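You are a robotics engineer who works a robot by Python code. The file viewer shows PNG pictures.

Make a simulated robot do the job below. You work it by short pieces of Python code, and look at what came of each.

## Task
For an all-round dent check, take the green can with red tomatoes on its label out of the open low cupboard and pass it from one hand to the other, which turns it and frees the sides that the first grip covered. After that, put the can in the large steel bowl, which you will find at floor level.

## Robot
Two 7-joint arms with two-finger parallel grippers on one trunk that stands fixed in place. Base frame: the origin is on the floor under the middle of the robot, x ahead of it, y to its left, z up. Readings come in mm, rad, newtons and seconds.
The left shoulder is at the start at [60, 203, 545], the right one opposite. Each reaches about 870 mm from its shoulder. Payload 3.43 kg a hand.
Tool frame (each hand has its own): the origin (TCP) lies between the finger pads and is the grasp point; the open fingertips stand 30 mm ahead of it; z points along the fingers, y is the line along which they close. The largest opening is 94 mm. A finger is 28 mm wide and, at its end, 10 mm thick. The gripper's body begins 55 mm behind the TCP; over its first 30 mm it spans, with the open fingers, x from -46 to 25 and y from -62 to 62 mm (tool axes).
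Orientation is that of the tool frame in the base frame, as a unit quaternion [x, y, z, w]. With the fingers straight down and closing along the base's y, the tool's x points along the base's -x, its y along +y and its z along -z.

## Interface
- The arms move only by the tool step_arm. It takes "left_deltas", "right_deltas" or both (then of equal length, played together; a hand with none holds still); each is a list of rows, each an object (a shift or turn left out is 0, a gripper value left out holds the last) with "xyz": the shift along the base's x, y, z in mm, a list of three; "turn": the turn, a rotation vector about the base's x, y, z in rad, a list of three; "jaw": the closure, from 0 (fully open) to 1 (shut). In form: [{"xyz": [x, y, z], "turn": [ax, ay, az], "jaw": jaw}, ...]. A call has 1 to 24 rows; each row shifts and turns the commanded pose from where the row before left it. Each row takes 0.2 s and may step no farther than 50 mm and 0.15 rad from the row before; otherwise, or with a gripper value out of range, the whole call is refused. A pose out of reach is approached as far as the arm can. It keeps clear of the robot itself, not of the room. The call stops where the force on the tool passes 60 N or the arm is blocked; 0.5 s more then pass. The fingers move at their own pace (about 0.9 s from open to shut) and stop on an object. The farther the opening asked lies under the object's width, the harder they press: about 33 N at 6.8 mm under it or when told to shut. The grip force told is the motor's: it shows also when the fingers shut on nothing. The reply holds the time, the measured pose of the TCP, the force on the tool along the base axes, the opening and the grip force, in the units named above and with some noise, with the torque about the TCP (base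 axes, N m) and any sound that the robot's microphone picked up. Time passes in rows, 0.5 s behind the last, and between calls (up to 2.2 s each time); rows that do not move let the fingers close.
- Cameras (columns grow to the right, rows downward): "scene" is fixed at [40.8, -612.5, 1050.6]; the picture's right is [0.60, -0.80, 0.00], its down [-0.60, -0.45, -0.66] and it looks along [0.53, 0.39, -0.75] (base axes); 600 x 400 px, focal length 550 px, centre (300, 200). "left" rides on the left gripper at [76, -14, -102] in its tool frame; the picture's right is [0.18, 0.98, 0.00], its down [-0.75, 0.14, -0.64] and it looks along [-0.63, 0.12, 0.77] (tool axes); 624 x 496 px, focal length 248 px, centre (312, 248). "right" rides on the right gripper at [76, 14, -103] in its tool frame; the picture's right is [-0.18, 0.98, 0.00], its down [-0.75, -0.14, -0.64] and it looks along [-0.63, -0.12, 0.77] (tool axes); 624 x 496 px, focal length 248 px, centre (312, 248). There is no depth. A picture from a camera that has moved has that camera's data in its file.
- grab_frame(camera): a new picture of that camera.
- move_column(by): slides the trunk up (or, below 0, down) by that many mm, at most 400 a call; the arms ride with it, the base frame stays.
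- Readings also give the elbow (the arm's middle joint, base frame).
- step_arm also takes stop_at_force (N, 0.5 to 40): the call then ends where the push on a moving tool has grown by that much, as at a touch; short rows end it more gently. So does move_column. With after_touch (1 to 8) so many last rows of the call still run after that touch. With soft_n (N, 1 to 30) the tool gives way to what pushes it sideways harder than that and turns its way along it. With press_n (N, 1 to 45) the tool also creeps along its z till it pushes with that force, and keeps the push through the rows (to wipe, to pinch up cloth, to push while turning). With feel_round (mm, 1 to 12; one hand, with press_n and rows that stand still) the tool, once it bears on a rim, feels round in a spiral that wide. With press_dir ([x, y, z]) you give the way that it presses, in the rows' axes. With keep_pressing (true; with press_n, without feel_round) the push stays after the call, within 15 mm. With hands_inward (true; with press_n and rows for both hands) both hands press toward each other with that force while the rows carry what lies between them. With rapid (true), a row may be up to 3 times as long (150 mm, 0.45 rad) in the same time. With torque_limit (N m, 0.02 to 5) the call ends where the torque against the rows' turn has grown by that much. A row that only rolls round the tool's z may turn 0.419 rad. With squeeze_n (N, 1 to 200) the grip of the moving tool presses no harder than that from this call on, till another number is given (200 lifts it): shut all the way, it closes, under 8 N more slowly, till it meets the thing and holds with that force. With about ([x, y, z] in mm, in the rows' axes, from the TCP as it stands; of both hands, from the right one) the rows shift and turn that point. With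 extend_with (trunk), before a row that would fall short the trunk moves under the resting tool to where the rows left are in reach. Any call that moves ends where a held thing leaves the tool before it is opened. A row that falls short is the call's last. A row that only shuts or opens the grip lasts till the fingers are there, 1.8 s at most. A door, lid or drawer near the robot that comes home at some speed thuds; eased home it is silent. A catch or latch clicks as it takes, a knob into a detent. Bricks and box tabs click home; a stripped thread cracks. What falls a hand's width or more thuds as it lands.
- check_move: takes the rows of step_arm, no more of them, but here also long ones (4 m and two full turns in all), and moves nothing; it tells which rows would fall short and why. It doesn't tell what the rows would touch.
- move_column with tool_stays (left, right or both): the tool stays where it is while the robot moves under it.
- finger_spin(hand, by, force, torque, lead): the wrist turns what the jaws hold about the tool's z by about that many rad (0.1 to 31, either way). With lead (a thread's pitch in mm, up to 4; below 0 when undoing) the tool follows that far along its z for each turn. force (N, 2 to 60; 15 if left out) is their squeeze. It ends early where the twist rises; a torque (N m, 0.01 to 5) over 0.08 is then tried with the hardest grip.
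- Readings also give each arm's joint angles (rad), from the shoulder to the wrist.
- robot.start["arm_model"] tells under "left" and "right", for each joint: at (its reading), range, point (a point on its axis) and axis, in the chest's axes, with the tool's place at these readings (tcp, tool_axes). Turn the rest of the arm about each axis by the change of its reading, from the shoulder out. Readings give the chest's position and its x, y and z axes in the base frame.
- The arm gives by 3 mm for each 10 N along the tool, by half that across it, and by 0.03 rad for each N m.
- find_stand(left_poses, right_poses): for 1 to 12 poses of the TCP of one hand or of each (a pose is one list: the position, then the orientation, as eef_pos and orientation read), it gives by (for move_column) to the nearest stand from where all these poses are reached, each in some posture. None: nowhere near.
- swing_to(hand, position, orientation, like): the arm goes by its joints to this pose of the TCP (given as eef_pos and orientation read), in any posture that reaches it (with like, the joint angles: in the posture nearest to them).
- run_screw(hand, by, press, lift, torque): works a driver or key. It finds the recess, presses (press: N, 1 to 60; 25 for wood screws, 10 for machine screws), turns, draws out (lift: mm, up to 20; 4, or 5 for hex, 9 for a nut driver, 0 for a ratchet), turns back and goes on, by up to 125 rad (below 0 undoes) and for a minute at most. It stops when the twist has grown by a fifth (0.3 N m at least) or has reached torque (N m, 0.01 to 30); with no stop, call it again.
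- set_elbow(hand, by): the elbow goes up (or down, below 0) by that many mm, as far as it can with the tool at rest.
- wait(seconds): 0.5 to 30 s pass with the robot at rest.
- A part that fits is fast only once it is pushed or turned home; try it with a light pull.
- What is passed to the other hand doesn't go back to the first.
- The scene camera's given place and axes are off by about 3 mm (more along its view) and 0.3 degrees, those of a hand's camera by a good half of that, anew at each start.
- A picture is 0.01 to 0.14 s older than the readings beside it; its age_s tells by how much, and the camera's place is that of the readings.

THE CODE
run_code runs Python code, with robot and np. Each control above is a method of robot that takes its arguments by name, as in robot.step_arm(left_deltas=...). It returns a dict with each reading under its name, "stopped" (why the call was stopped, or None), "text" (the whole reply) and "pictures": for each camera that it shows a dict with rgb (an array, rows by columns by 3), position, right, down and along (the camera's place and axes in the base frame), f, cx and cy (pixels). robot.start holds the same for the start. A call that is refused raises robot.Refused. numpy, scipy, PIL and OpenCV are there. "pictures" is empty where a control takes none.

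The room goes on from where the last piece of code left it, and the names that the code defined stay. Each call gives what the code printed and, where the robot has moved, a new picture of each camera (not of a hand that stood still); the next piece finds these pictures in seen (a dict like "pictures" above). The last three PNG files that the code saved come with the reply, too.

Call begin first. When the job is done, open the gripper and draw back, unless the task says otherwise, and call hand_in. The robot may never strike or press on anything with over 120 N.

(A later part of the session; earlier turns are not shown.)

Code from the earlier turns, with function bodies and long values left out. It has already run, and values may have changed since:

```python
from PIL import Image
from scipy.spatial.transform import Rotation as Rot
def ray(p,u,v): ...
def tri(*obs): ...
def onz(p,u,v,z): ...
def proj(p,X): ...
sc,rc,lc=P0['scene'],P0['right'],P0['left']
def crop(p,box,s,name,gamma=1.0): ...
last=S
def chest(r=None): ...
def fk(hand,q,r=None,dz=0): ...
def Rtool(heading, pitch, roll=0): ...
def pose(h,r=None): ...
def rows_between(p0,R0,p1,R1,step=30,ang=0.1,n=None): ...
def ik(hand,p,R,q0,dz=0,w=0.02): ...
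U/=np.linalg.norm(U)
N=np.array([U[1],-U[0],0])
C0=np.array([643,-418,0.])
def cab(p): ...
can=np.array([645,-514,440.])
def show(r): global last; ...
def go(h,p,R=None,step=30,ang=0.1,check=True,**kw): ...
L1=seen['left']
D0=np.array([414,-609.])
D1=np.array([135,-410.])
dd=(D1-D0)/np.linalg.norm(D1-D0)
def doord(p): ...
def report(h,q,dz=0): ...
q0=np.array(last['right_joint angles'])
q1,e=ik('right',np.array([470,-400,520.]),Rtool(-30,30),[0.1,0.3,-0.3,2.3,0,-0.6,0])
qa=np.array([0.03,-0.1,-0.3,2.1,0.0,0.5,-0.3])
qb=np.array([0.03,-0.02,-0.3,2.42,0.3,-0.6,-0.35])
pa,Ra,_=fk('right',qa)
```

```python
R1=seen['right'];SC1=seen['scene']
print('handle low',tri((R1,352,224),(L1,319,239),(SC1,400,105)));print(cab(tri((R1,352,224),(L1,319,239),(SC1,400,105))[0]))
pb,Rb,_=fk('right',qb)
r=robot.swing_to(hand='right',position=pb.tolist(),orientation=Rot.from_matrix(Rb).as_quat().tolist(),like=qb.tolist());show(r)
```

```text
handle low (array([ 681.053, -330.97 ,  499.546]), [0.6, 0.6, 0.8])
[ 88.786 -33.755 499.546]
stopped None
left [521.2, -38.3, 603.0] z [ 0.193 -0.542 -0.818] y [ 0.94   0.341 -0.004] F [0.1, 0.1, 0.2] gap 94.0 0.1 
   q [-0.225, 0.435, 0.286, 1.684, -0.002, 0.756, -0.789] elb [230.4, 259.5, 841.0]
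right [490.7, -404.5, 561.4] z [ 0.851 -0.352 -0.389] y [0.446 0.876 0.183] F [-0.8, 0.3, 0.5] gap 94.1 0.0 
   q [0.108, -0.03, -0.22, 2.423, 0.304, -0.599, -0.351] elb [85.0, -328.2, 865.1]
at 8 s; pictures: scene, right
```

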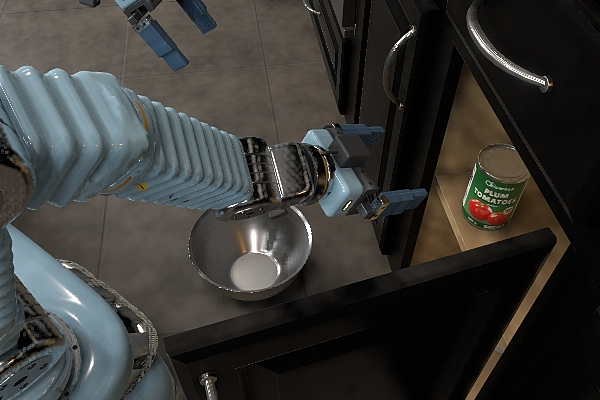

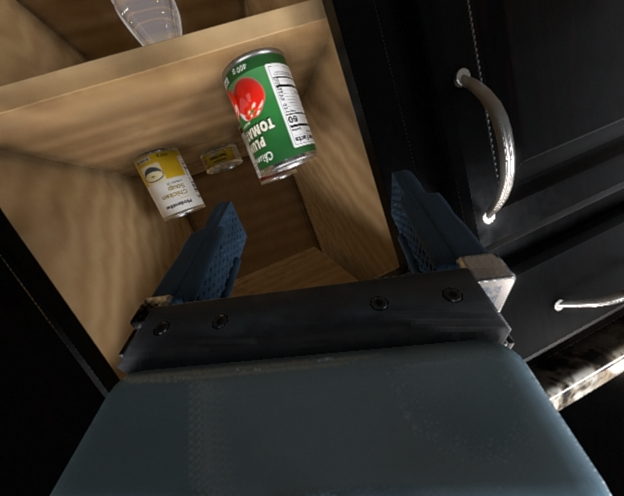

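```python
import cv2
R2=seen['right'];SC2=seen['scene']
def overlay(p,box,s,name,cyls=(),lines=(),gamma=0.7):
    a=(255*(p['rgb']/255.)**gamma).astype(np.uint8)
    im=Image.fromarray(a).crop(box);im=np.array(im.resize((im.width*s,im.height*s),Image.LANCZOS))
    def px(X):
        u=proj(p,X);return (int((u[0]-box[0])*s),int((u[1]-box[1])*s))
    for c,r in cyls:
        for t in np.linspace(0,2*np.pi,60): cv2.circle(im,px(np.array(c)+[r*np.cos(t),r*np.sin(t),0]),1,(0,255,255),-1)
    for a,b in lines: cv2.line(im,px(a),px(b),(255,0,255),1)
    Image.fromarray(im).save(name)
cy=[([645,-514,512],37),([645,-514,403],37)]
ln=[(C0+[0,0,150],C0+[0,0,660]),(C0+[0,0,403]+N*15,C0+[0,0,403]+N*15-U*300)]
overlay(R2,(180,0,400,220),4,'a.png',cy,ln)
overlay(SC2,(400,90,570,260),5,'b.png',cy,ln)
overlay(L1,(220,170,330,290),7,'c.png',cy,ln)
```

```text
at 8 s; pictures: a.png, b.png, c.png
```

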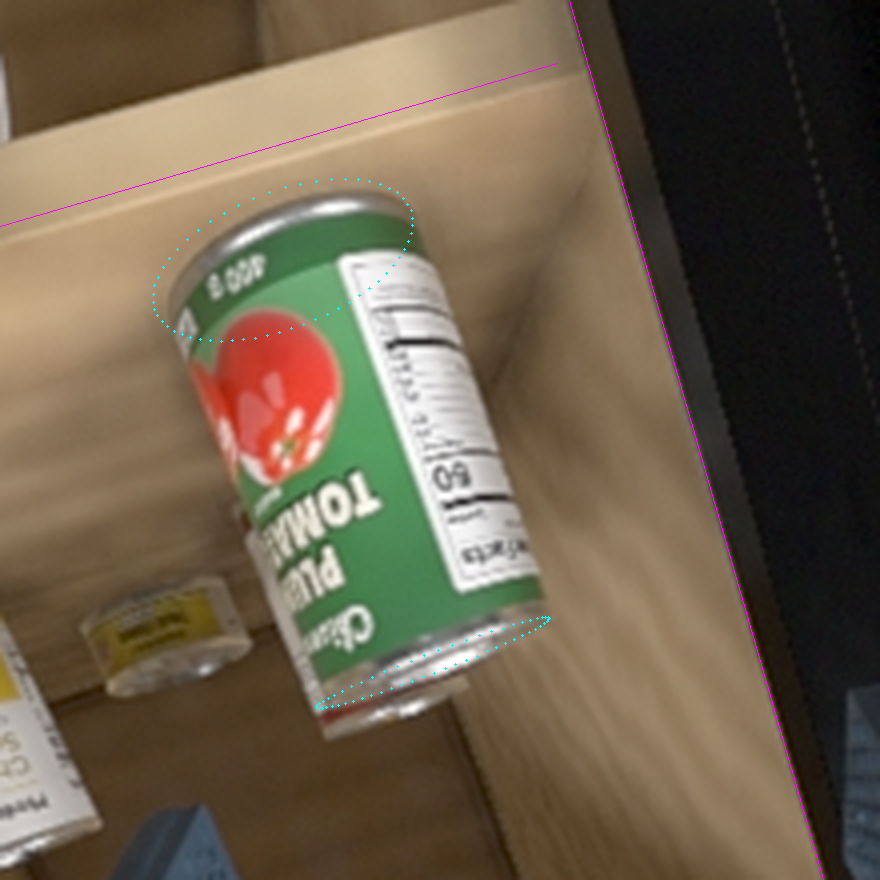

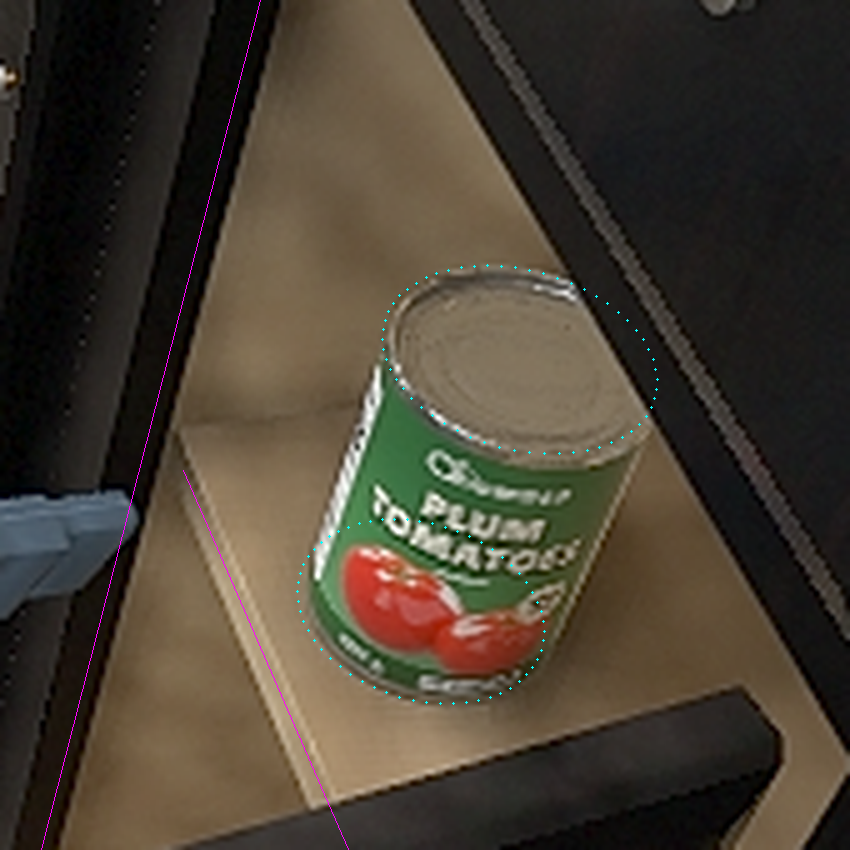

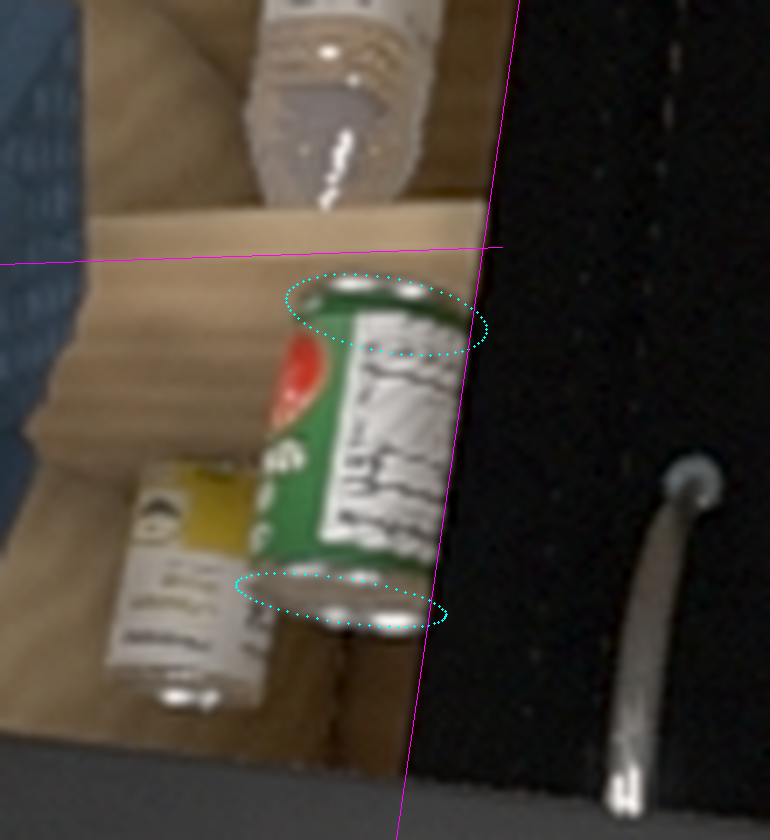

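```python
print('wall/shelf',cab(onz(SC2,435,175.6,404)),cab(onz(SC2,470,171.6,404)),cab(onz(R2,180+590/4,150/4,404)),cab(onz(R2,180+490/4,390/4,404)))
print('shelf edge',cab(onz(R2,180,240/4,404)),cab(onz(R2,180+580/4,75/4,404)),cab(onz(R2,0,113,404)))
can=np.array([646,-513,442.]);Rg=Rtool(-32,0)
r=go('right',can-150*Rg[:,2]+[0,0,10],Rg,step=20,ang=0.06)
```

```text
wall/shelf [ 17.588  17.792 404.   ] [ 17.564  77.286 404.   ] [ 19.278  53.521 404.   ] [ 21.211 219.017 404.   ]
shelf edge [-131.23    17.675  404.   ] [  6.67   19.779 404.   ] [-275.762   17.736  404.   ]
check: every row is in reach
stopped None
left [521.2, -38.4, 603.0] z [ 0.193 -0.542 -0.818] y [ 0.94   0.341 -0.004] F [-0.8, 0.8, 0.5] gap 94.0 0.1 
   q [-0.225, 0.433, 0.286, 1.686, -0.002, 0.756, -0.787] elb [230.4, 259.5, 841.0]
right [517.2, -434.4, 451.9] z [ 0.848 -0.53  -0.001] y [ 0.53   0.848 -0.006] F [-0.2, 0.1, 0.4] gap 94.1 0.0 
   q [0.173, 0.635, -0.339, 2.354, 0.115, -1.555, -0.127] elb [287.7, -342.6, 767.7]
at 10 s; pictures: scene, right
```

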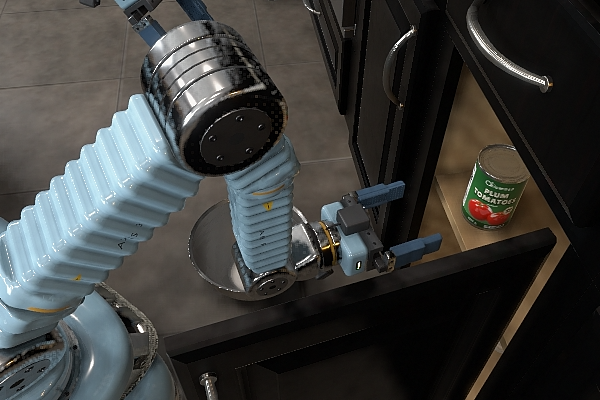

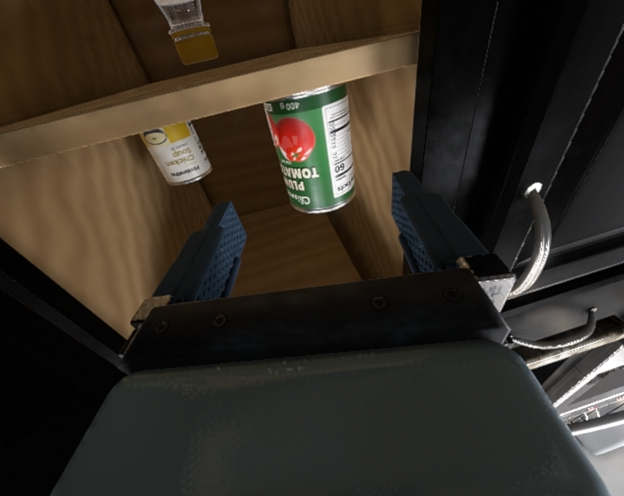

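```python
R3=seen['right'];SC3=seen['scene']
x,e=tri((R2,279,177),(lc,0,260),(rc,255,296));print('behind',x,e,cab(x))
cy=[([646,-513,510],36),([646,-513,404],36)]
ln=[(C0+[0,0,150],C0+[0,0,660]),(C0+[0,0,404]+N*18,C0+[0,0,404]+N*18-U*300)]
overlay(R3,(230,30,450,250),4,'a.png',cy,ln)
crop(SC3,(280,150,480,310),5,'b.png',0.6)
print(last['chest position'])
```

```text
behind [ 710.404 -581.669  482.959] [32.4, 49.0, 40.2] [-69.684 162.711 482.959]
[1.4, -1.1, 544.1]
at 10 s; pictures: a.png, b.png
```

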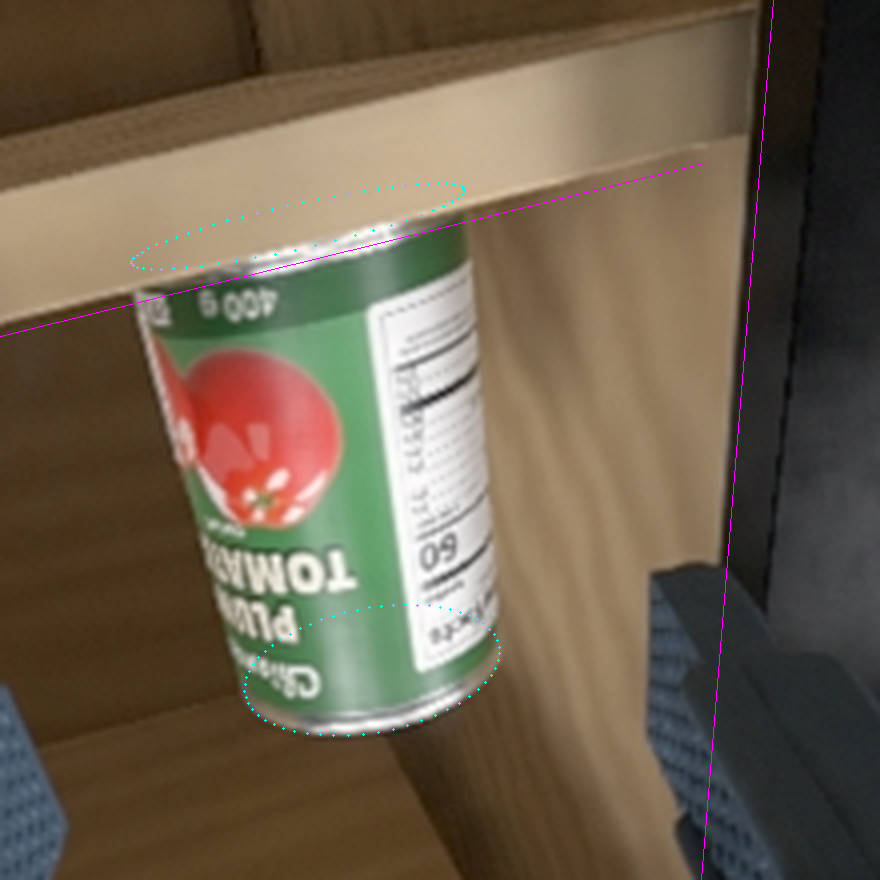

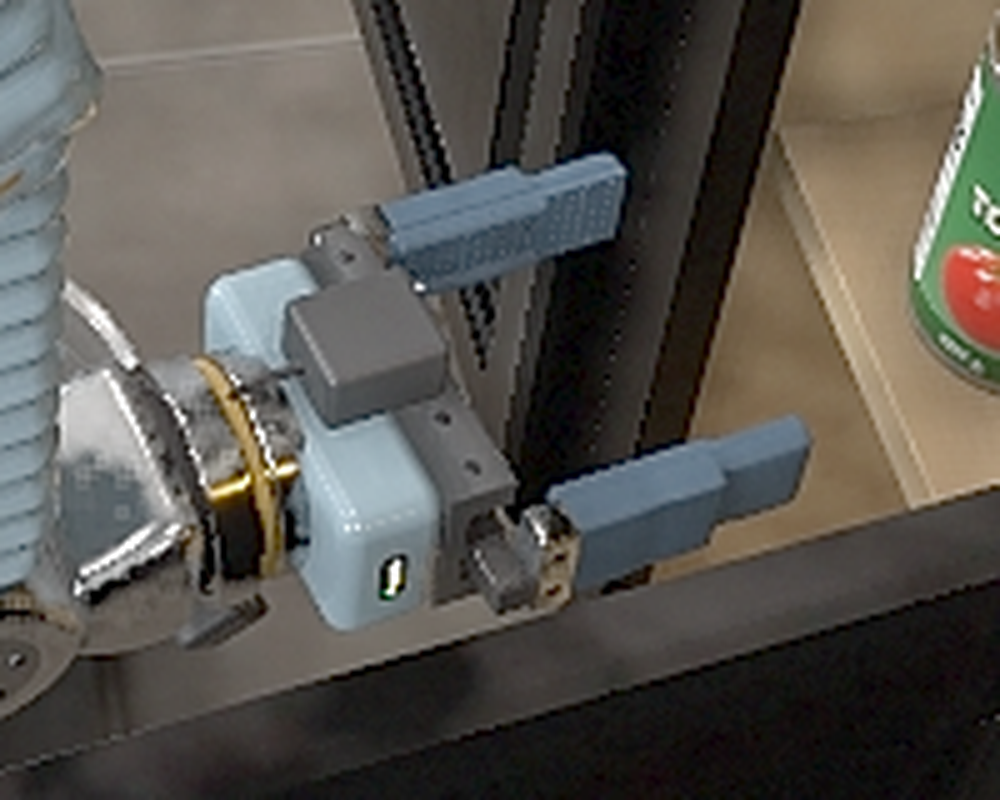

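```python
r=go('right',can-70*Rg[:,2],Rg,step=15,stop_at_force=8)
```

```text
check: every row is in reach
stopped None
left [521.2, -38.3, 603.0] z [ 0.193 -0.542 -0.818] y [ 0.94   0.341 -0.004] F [0.2, -0.5, -0.9] gap 94.0 0.0 
   q [-0.225, 0.433, 0.288, 1.686, -0.002, 0.756, -0.789] elb [230.4, 259.5, 841.0]
right [588.7, -475.4, 442.2] z [ 0.846 -0.533  0.001] y [0.533 0.846 0.   ] F [-0.4, 1.2, 0.9] gap 94.0 0.1 
   q [0.211, 0.723, -0.335, 2.065, 0.106, -1.358, -0.117] elb [307.0, -342.5, 744.9]
at 14 s; pictures: scene, right
```

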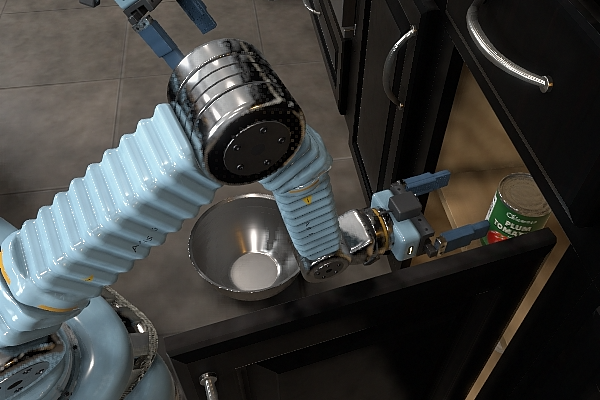

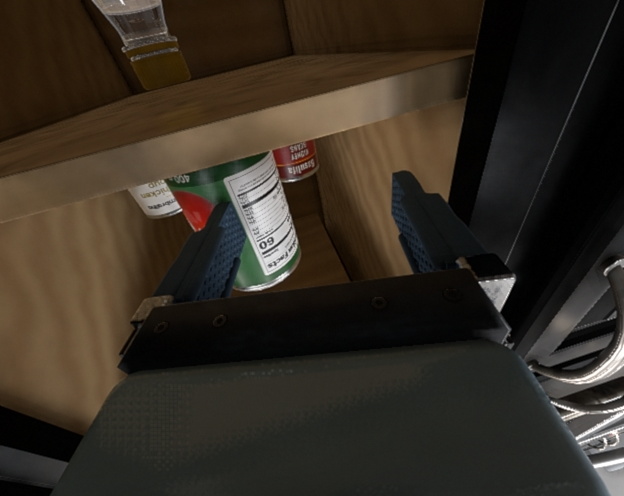

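```python
print(r['text'])
R4=seen['right'];SC4=seen['scene']
w=robot.wait(seconds=1.5)
R5=robot.grab_frame(camera='right')['pictures']['right'];SC5=robot.grab_frame(camera='scene')['pictures']['scene'];L5=robot.grab_frame(camera='left')['pictures']['left']
t=onz(SC5,524,192.5,509);print(t,cab(t))
cy=[([t[0],t[1],510],36),([t[0],t[1],404],36)]
overlay(R5,(130,100,350,320),4,'a.png',cy)
overlay(SC5,(400,130,580,290),5,'b.png',cy)
overlay(L5,(180,160,330,310),6,'c.png',cy)
```

```text
time_s: 13.9
left_eef_pos: [521.2, -38.3, 603.0]
left_orientation: [0.547, 0.781, -0.175, 0.246]
left_ft_force: [0.2, -0.5, -0.9]
left_wrist_torque: [-0.03, 0.01, 0.01]
left_finger_gap: 94.0
left_gripper_force: 0.0
left_joint angles: [-0.225, 0.433, 0.288, 1.686, -0.002, 0.756, -0.789]
left_elbow: [230.4, 259.5, 841.0]
right_eef_pos: [588.7, -475.4, 442.2]
right_orientation: [0.196, 0.679, -0.196, 0.68]
right_ft_force: [-0.4, 1.2, 0.9]
right_wrist_torque: [-0.04, -0.01, -0.04]
right_finger_gap: 94.0
right_gripper_force: 0.1
right_joint angles: [0.211, 0.723, -0.335, 2.065, 0.106, -1.358, -0.117]
right_elbow: [307.0, -342.5, 744.9]
right joints allow a turn about the tool's z of: [5.236, -4.538]
trunk travel left (down, up): [-100.0, 150.0]
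chest position: [1.4, -1.0, 544.1]
chest axes: [[1.0, 0.0, -0.0026], [0.0, 1.0, 0.0008], [0.0026, -0.0008, 1.0]]
[ 609.001 -558.539  509.   ] [-124.157   74.11   509.   ]
at 15 s; pictures: scene, right, a.png, b.png, c.png
```

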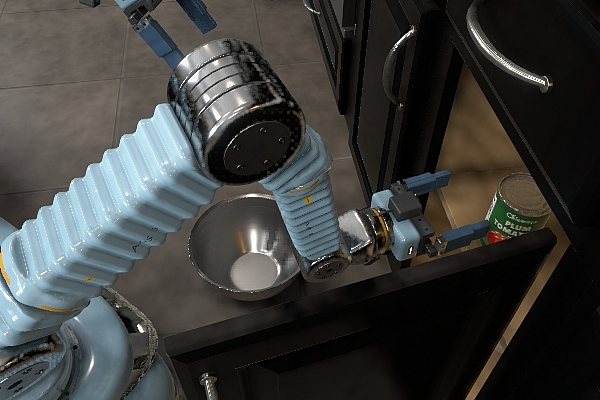

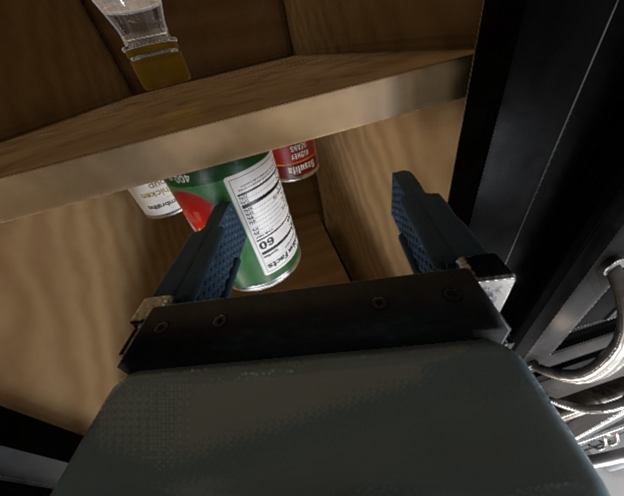

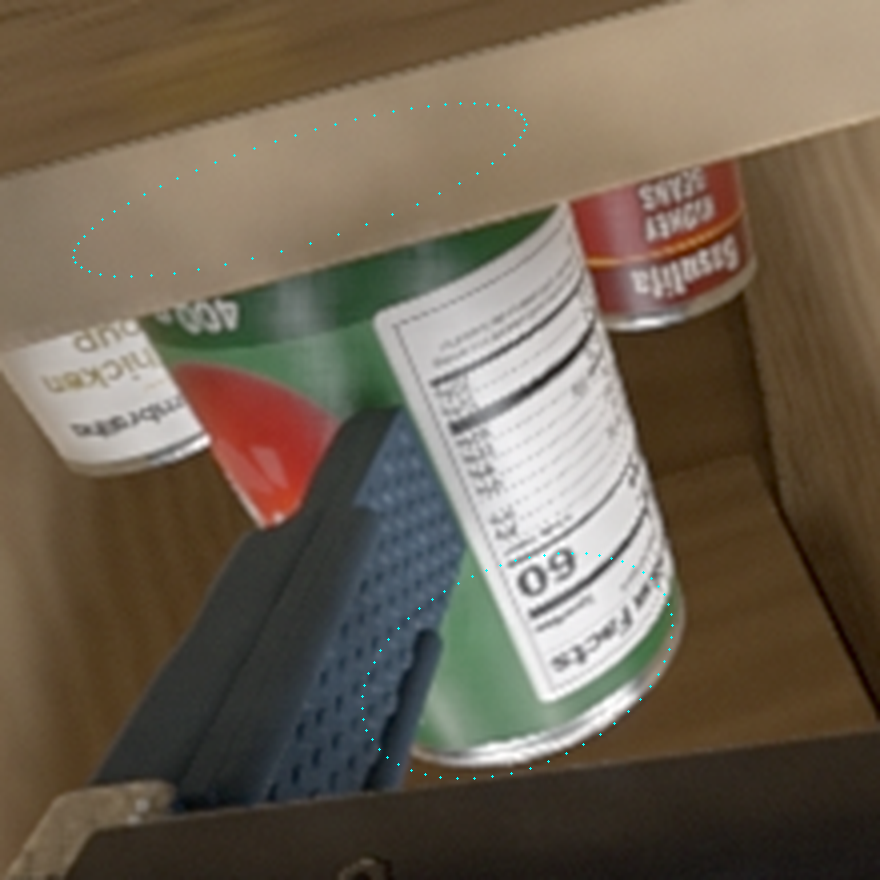

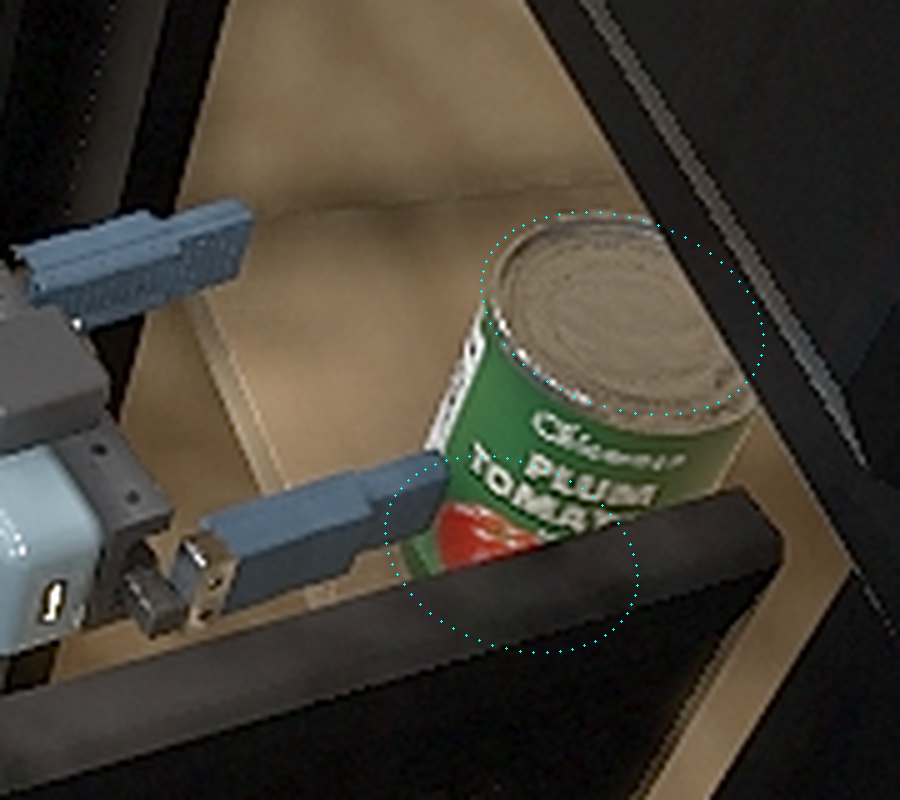

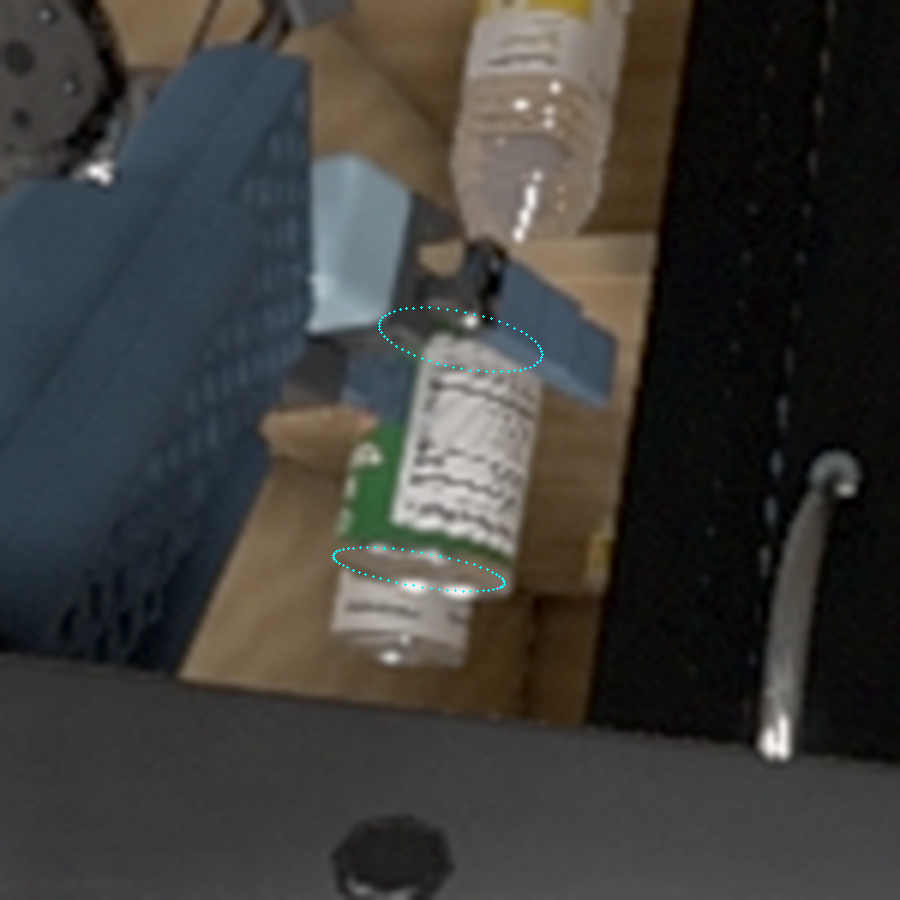

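```python
p,R=pose('right')
r=go('right',p-50*R[:,2],Rg,step=12,check=False)
can=np.array([612,-559,442.]);Rg=Rtool(-35,0)
r=go('right',can-110*Rg[:,2],Rg,step=12)
report('right',r['right_joint angles'])
R6=robot.grab_frame(camera='right')['pictures']['right'];SC6=robot.grab_frame(camera='scene')['pictures']['scene'];L6=robot.grab_frame(camera='left')['pictures']['left']
cy=[([can[0],can[1],510],36),([can[0],can[1],404],36)]
overlay(R6,(210,50,430,270),4,'a.png',cy)
overlay(SC6,(400,130,580,290),5,'b.png',cy)
overlay(L6,(180,160,330,310),6,'c.png',cy)
```

```text
stopped None
left [521.2, -38.4, 603.0] z [ 0.193 -0.542 -0.818] y [ 0.94   0.341 -0.004] F [0.5, 0.4, 0.3] gap 94.0 0.0 
   q [-0.225, 0.433, 0.288, 1.684, -0.002, 0.756, -0.789] elb [230.4, 259.5, 841.0]
right [545.1, -447.5, 440.1] z [ 0.847 -0.531 -0.002] y [0.531 0.847 0.001] F [0.6, -1.2, 0.6] gap 94.1 0.0 
   q [0.192, 0.684, -0.333, 2.244, 0.112, -1.496, -0.115] elb [296.2, -339.2, 754.2]
check: every row is in reach
stopped None
left [521.1, -38.5, 603.1] z [ 0.193 -0.542 -0.818] y [ 0.94   0.341 -0.004] F [0.4, 0.1, -0.8] gap 94.0 0.1 
   q [-0.225, 0.433, 0.288, 1.684, -0.002, 0.756, -0.789] elb [230.4, 259.5, 841.0]
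right [522.2, -497.9, 444.2] z [ 0.823 -0.568 -0.007] y [0.568 0.823 0.002] F [0.0, 0.0, 0.4] gap 94.1 0.0 
   q [0.267, 0.648, -0.387, 2.232, 0.038, -1.463, -0.066] elb [283.6, -358.9, 758.4]
[ 0.27  0.65 -0.39  2.23  0.04 -1.46 -0.07] tcp [ 522. -497.  447.] cab [-142.  -31.  447.] hd -35 pit 0 elb [ 282. -360.  757.] wr [ 353. -381.  447.] door 127
at 18 s; pictures: scene, right, a.png, b.png, c.png
```

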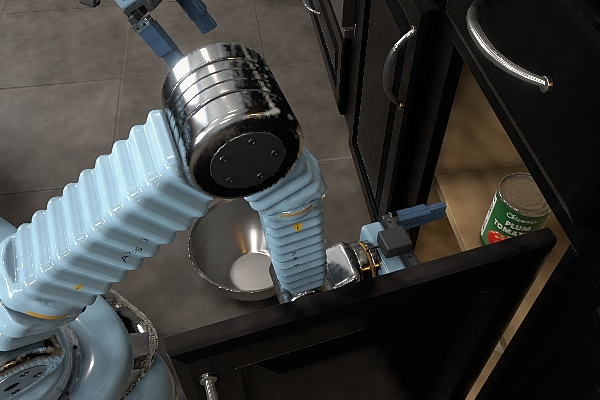

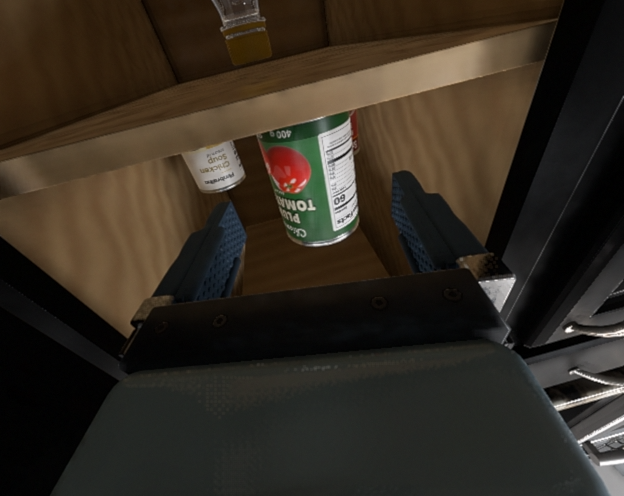

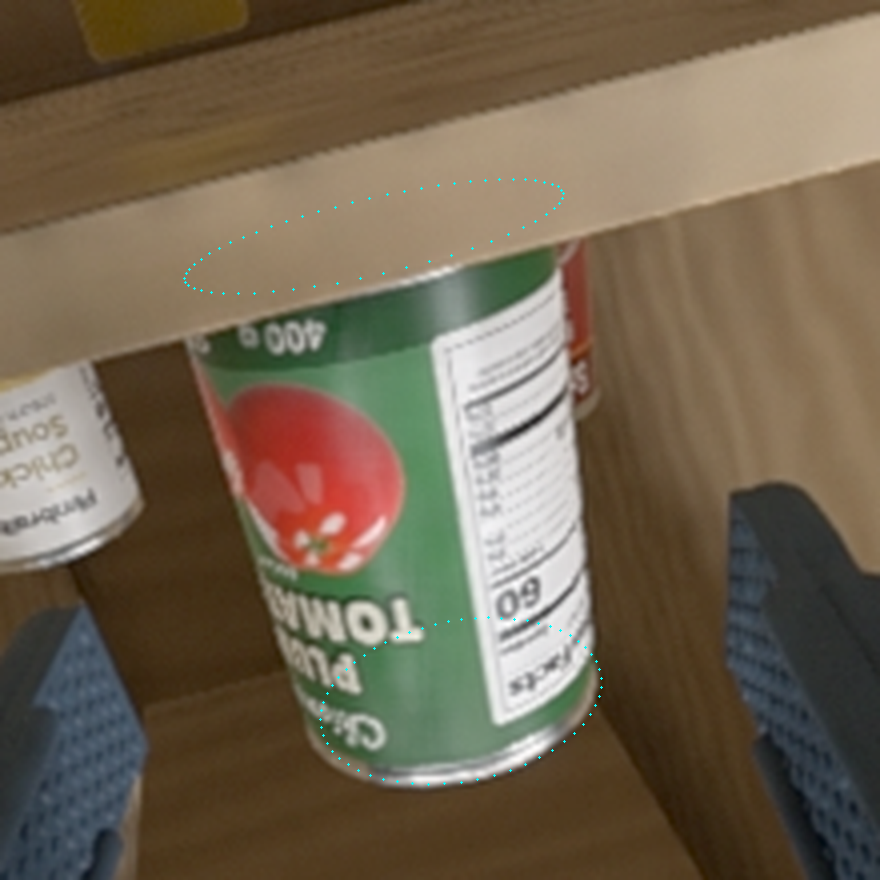

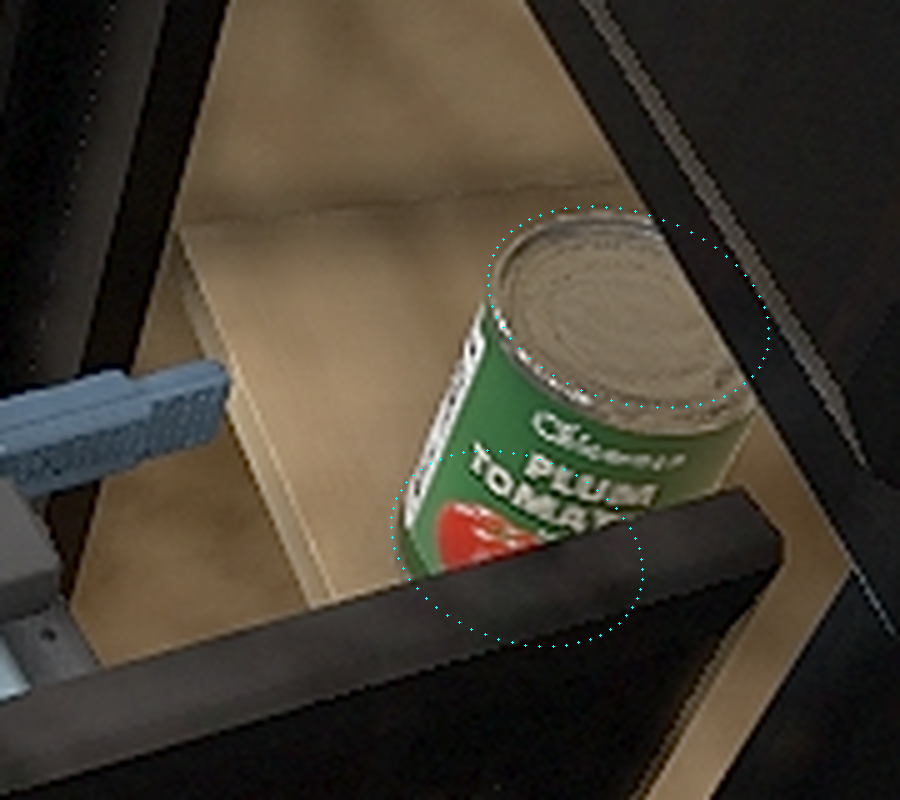

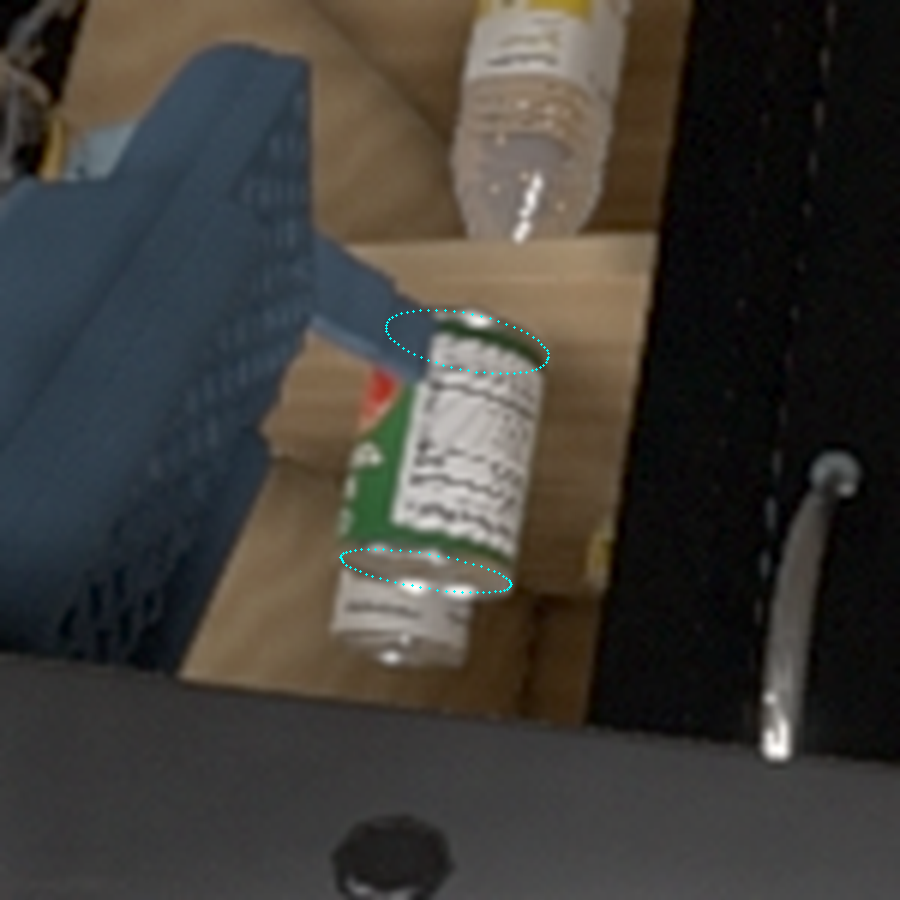

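```python
can=np.array([611,-559.5,443.])
r=go('right',can-55*Rg[:,2],Rg,step=10,stop_at_force=5)
R6=robot.grab_frame(camera='right')['pictures']['right']
cy=[([can[0],can[1],510],36),([can[0],can[1],404],36)]
overlay(R6,(210,80,430,300),4,'a.png',cy)
```

```text
check: every row is in reach
stopped None
left [521.2, -38.5, 603.0] z [ 0.193 -0.542 -0.818] y [ 0.94   0.341 -0.004] F [-0.7, -0.1, -0.3] gap 94.0 0.0 
   q [-0.225, 0.433, 0.288, 1.684, -0.002, 0.756, -0.789] elb [230.4, 259.5, 841.0]
right [565.7, -527.3, 442.3] z [ 0.82  -0.572  0.001] y [0.572 0.82  0.   ] F [-0.2, 0.3, -0.2] gap 94.1 0.0 
   q [0.283, 0.7, -0.38, 2.044, 0.051, -1.333, -0.065] elb [292.4, -363.5, 742.0]
at 21 s; pictures: scene, right, a.png
```

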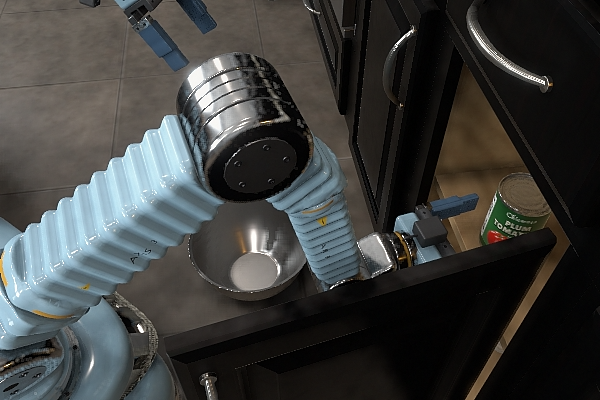

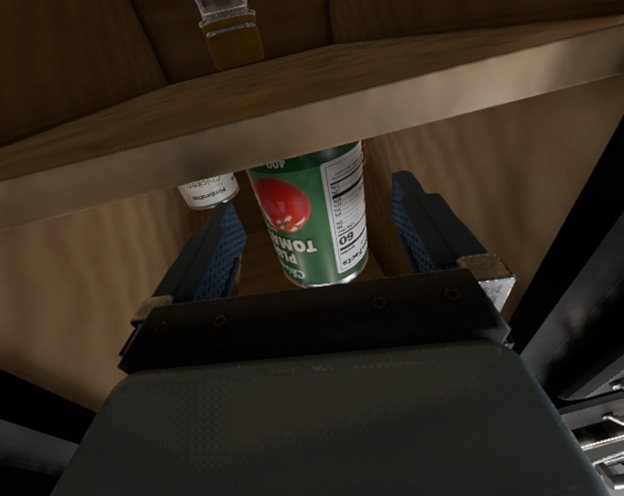

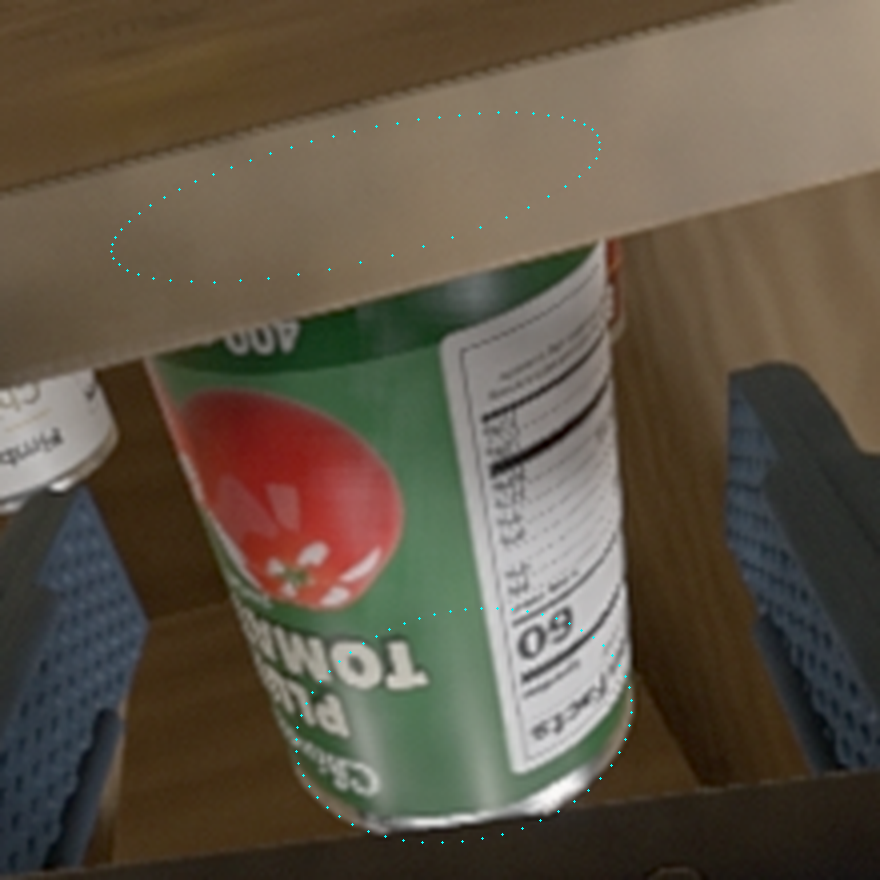

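```python
r=go('right',can-7*Rg[:,2],Rg,step=8,stop_at_force=5)
```

```text
check: every row is in reach
stopped None
left [521.2, -38.5, 603.0] z [ 0.193 -0.542 -0.818] y [ 0.94   0.341 -0.004] F [1.5, -0.3, 0.2] gap 94.0 0.0 
   q [-0.225, 0.433, 0.288, 1.686, -0.002, 0.756, -0.789] elb [230.4, 259.5, 841.0]
right [604.3, -554.9, 442.9] z [ 0.818 -0.576  0.003] y [ 0.576  0.818 -0.   ] F [-0.5, -0.2, -1.7] gap 94.1 0.0 
   q [0.305, 0.757, -0.377, 1.855, 0.051, -1.204, -0.058] elb [304.9, -367.8, 726.5]
at 23 s; pictures: scene, right
```

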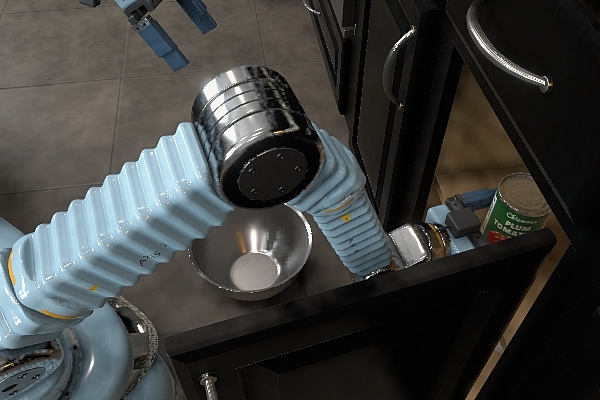

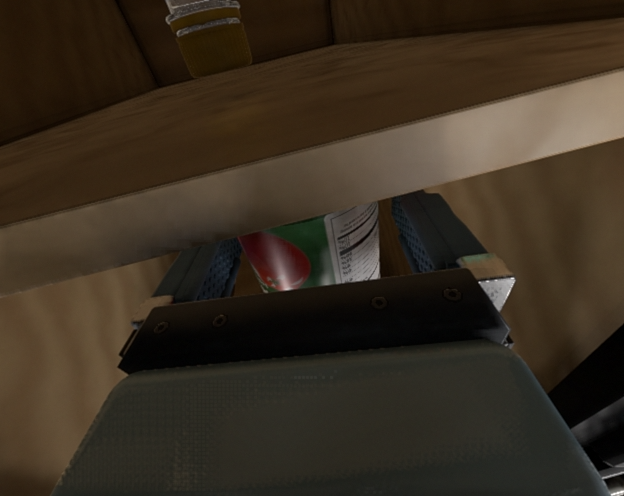

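```python
r=robot.step_arm(right_deltas=[{'jaw':1.0},{},{},{}],squeeze_n=30);show(r)
```

```text
stopped None
left [521.3, -38.6, 602.9] z [ 0.195 -0.543 -0.817] y [ 0.94   0.342 -0.004] F [0.4, 0.1, 0.1] gap 94.0 0.0 
   q [-0.225, 0.433, 0.288, 1.686, -0.002, 0.756, -0.789] elb [230.4, 259.5, 841.0]
right [604.0, -554.7, 443.3] z [ 0.818 -0.576  0.   ] y [ 0.576  0.818 -0.001] F [0.0, -0.4, -0.3] gap 76.6 32.6 
   q [0.304, 0.752, -0.377, 1.859, 0.051, -1.201, -0.059] elb [303.8, -365.1, 724.4]
at 25 s; pictures: scene, right
```

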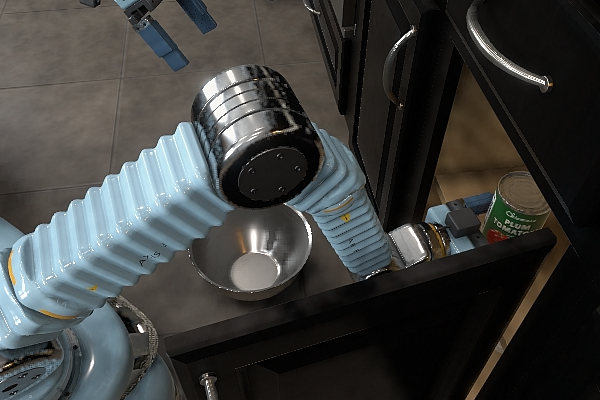

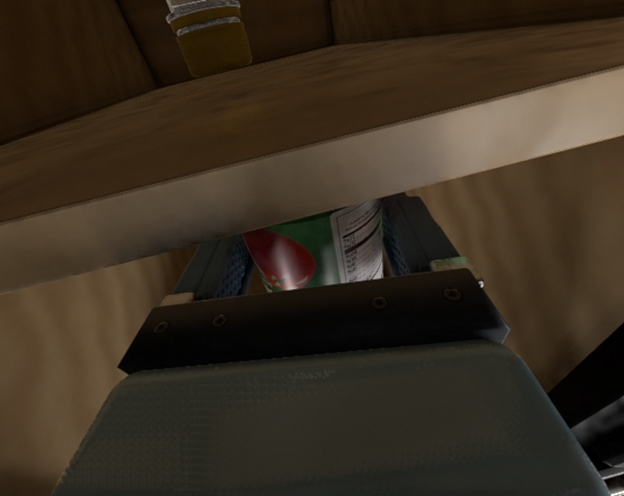

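```python
p,R=pose('right');pg=p.copy()
r=go('right',p+[0,0,18],Rg,step=6,check=False)
w=robot.wait(seconds=0.6);show(w);print(w['right_wrist_torque'])
```

```text
stopped None
left [521.3, -38.5, 603.0] z [ 0.195 -0.543 -0.817] y [ 0.94   0.342 -0.004] F [-0.2, -0.1, -0.4] gap 94.0 0.1 
   q [-0.225, 0.433, 0.288, 1.686, -0.002, 0.756, -0.789] elb [230.4, 259.5, 841.0]
right [605.5, -555.5, 462.5] z [ 0.819 -0.574  0.   ] y [ 0.574  0.819 -0.001] F [1.4, -1.1, -4.3] gap 76.6 33.0 
   q [0.288, 0.709, -0.38, 1.869, 0.051, -1.168, -0.072] elb [293.1, -363.4, 740.9]
stopped None
left [521.3, -38.5, 602.9] z [ 0.193 -0.542 -0.818] y [ 0.94   0.341 -0.004] F [-0.5, 0.6, 0.2] gap 94.0 0.0 
   q [-0.225, 0.433, 0.288, 1.686, -0.002, 0.756, -0.789] elb [230.4, 259.5, 841.0]
right [605.4, -555.1, 462.2] z [ 0.82  -0.572  0.002] y [ 0.572  0.82  -0.002] F [0.0, 0.3, -5.0] gap 76.6 32.9 
   q [0.288, 0.709, -0.38, 1.869, 0.051, -1.168, -0.072] elb [293.1, -363.4, 740.9]
[0.04, 0.07, 0.03]
at 27 s; pictures: scene, right
```

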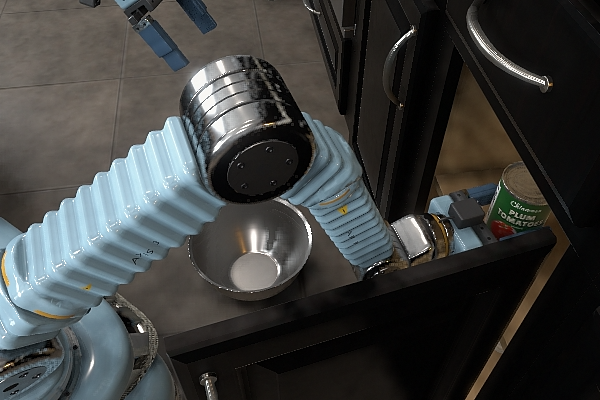

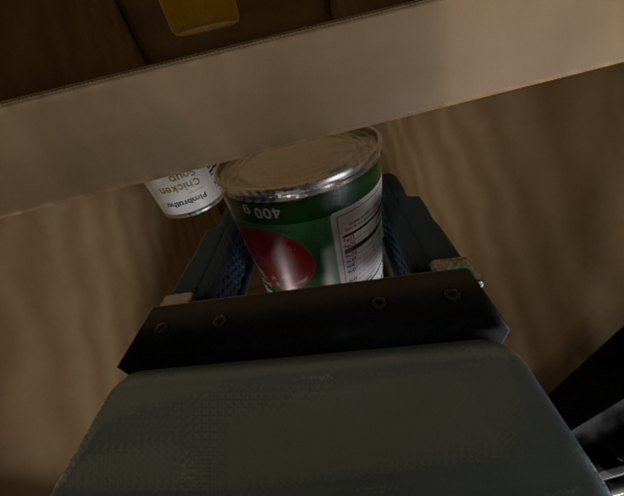

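```python
def sim(h,way,dz=0,n=4):
    q=np.array(last[h+'_joint angles']);p0,R0=pose(h)
    for p1,R1 in way:
        p1=np.array(p1,float)
        for s in np.linspace(1/n,1,n):
            p=p0+(p1-p0)*s;R=Rot.from_rotvec(Rot.from_matrix(R1@R0.T).as_rotvec()*s).as_matrix()@R0
            q,e=ik(h,p,R,q,dz=dz);print('%.3f'%e,end=' ');report(h,q,dz)
        p0,R0=p1,R1
sim('right',[([490,-450,465],Rtool(-30,0)),([530,-280,460],Rtool(0,0)),([555,-70,450],Rtool(25,0))])
r=go('right',[490,-450,465],Rtool(-30,0),step=12,stop_at_force=10)
```

```text
0.000 [ 0.27  0.66 -0.38  2.02  0.03 -1.27 -0.07] tcp [ 577. -529.  463.] cab [-126.   30.  463.] hd -34 pit -0 elb [ 286. -361.  753.] wr [ 406. -415.  463.] door 127
0.000 [ 0.26  0.62 -0.38  2.16  0.01 -1.36 -0.08] tcp [ 548. -503.  464.] cab [-127.   -9.  464.] hd -32 pit -0 elb [ 276. -359.  765.] wr [ 375. -393.  463.] door 126
0.000 [ 0.24  0.58 -0.38  2.3  -0.01 -1.46 -0.09] tcp [ 519. -476.  464.] cab [-129.  -48.  464.] hd -31 pit -0 elb [ 269. -356.  774.] wr [ 344. -370.  464.] door 125
0.000 [ 0.23  0.56 -0.38  2.42 -0.02 -1.56 -0.1 ] tcp [ 490. -450.  465.] cab [-130.  -87.  465.] hd -30 pit 0 elb [ 263. -354.  780.] wr [ 312. -348.  465.] door 125
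0.000 [ 0.19  0.57 -0.37  2.46 -0.1  -1.59 -0.11] tcp [ 500. -407.  464.] cab [ -93. -109.  464.] hd -23 pit 0 elb [ 269. -346.  780.] wr [ 311. -329.  464.] door 131
0.000 [ 0.16  0.59 -0.35  2.47 -0.18 -1.6  -0.13] tcp [ 510. -365.  463.] cab [ -55. -132.  463.] hd -15 pit 0 elb [ 276. -338.  778.] wr [ 312. -312.  462.] door 137
0.000 [ 0.12  0.61 -0.33  2.48 -0.25 -1.59 -0.14] tcp [ 520. -322.  461.] cab [ -18. -155.  461.] hd -8 pit 0 elb [ 284. -328.  777.] wr [ 317. -296.  461.] door 144
0.000 [ 0.08  0.64 -0.31  2.47 -0.32 -1.57 -0.16] tcp [ 530. -280.  460.] cab [  19. -177.  460.] hd -0 pit -0 elb [ 291. -318.  775.] wr [ 325. -280.  460.] door 152
0.000 [ 0.01  0.68 -0.27  2.46 -0.33 -1.57 -0.18] tcp [ 536. -228.  458.] cab [  61. -210.  458.] hd 6 pit 0 elb [ 303. -300.  771.] wr [ 332. -250.  457.] door 164
0.000 [-0.05  0.72 -0.22  2.44 -0.33 -1.55 -0.21] tcp [ 542. -175.  455.] cab [ 103. -242.  455.] hd 12 pit -0 elb [ 314. -280.  767.] wr [ 342. -219.  455.] door 177
0.000 [-0.11  0.76 -0.18  2.4  -0.34 -1.51 -0.22] tcp [ 549. -123.  453.] cab [ 145. -274.  453.] hd 19 pit -0 elb [ 323. -259.  762.] wr [ 355. -188.  452.] door 186
0.000 [-0.17  0.81 -0.14  2.34 -0.35 -1.46 -0.23] tcp [555. -70. 450.] cab [ 187. -306.  450.] hd 25 pit -0 elb [ 331. -237.  756.] wr [ 369. -157.  450.] door 195
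check: every row is in reach
stopped None
left [521.2, -38.5, 602.9] z [ 0.191 -0.541 -0.819] y [ 0.941  0.339 -0.005] F [0.5, 0.1, 0.1] gap 94.0 0.0 
   q [-0.225, 0.433, 0.288, 1.684, -0.002, 0.756, -0.789] elb [230.4, 259.5, 841.0]
right [492.2, -449.6, 462.8] z [ 0.862 -0.507 -0.001] y [ 0.507  0.862 -0.   ] F [-0.3, 0.8, -4.8] gap 76.6 33.2 
   q [0.222, 0.559, -0.38, 2.421, -0.007, -1.557, -0.101] elb [263.9, -354.8, 779.1]
at 34 s; pictures: scene, right
```

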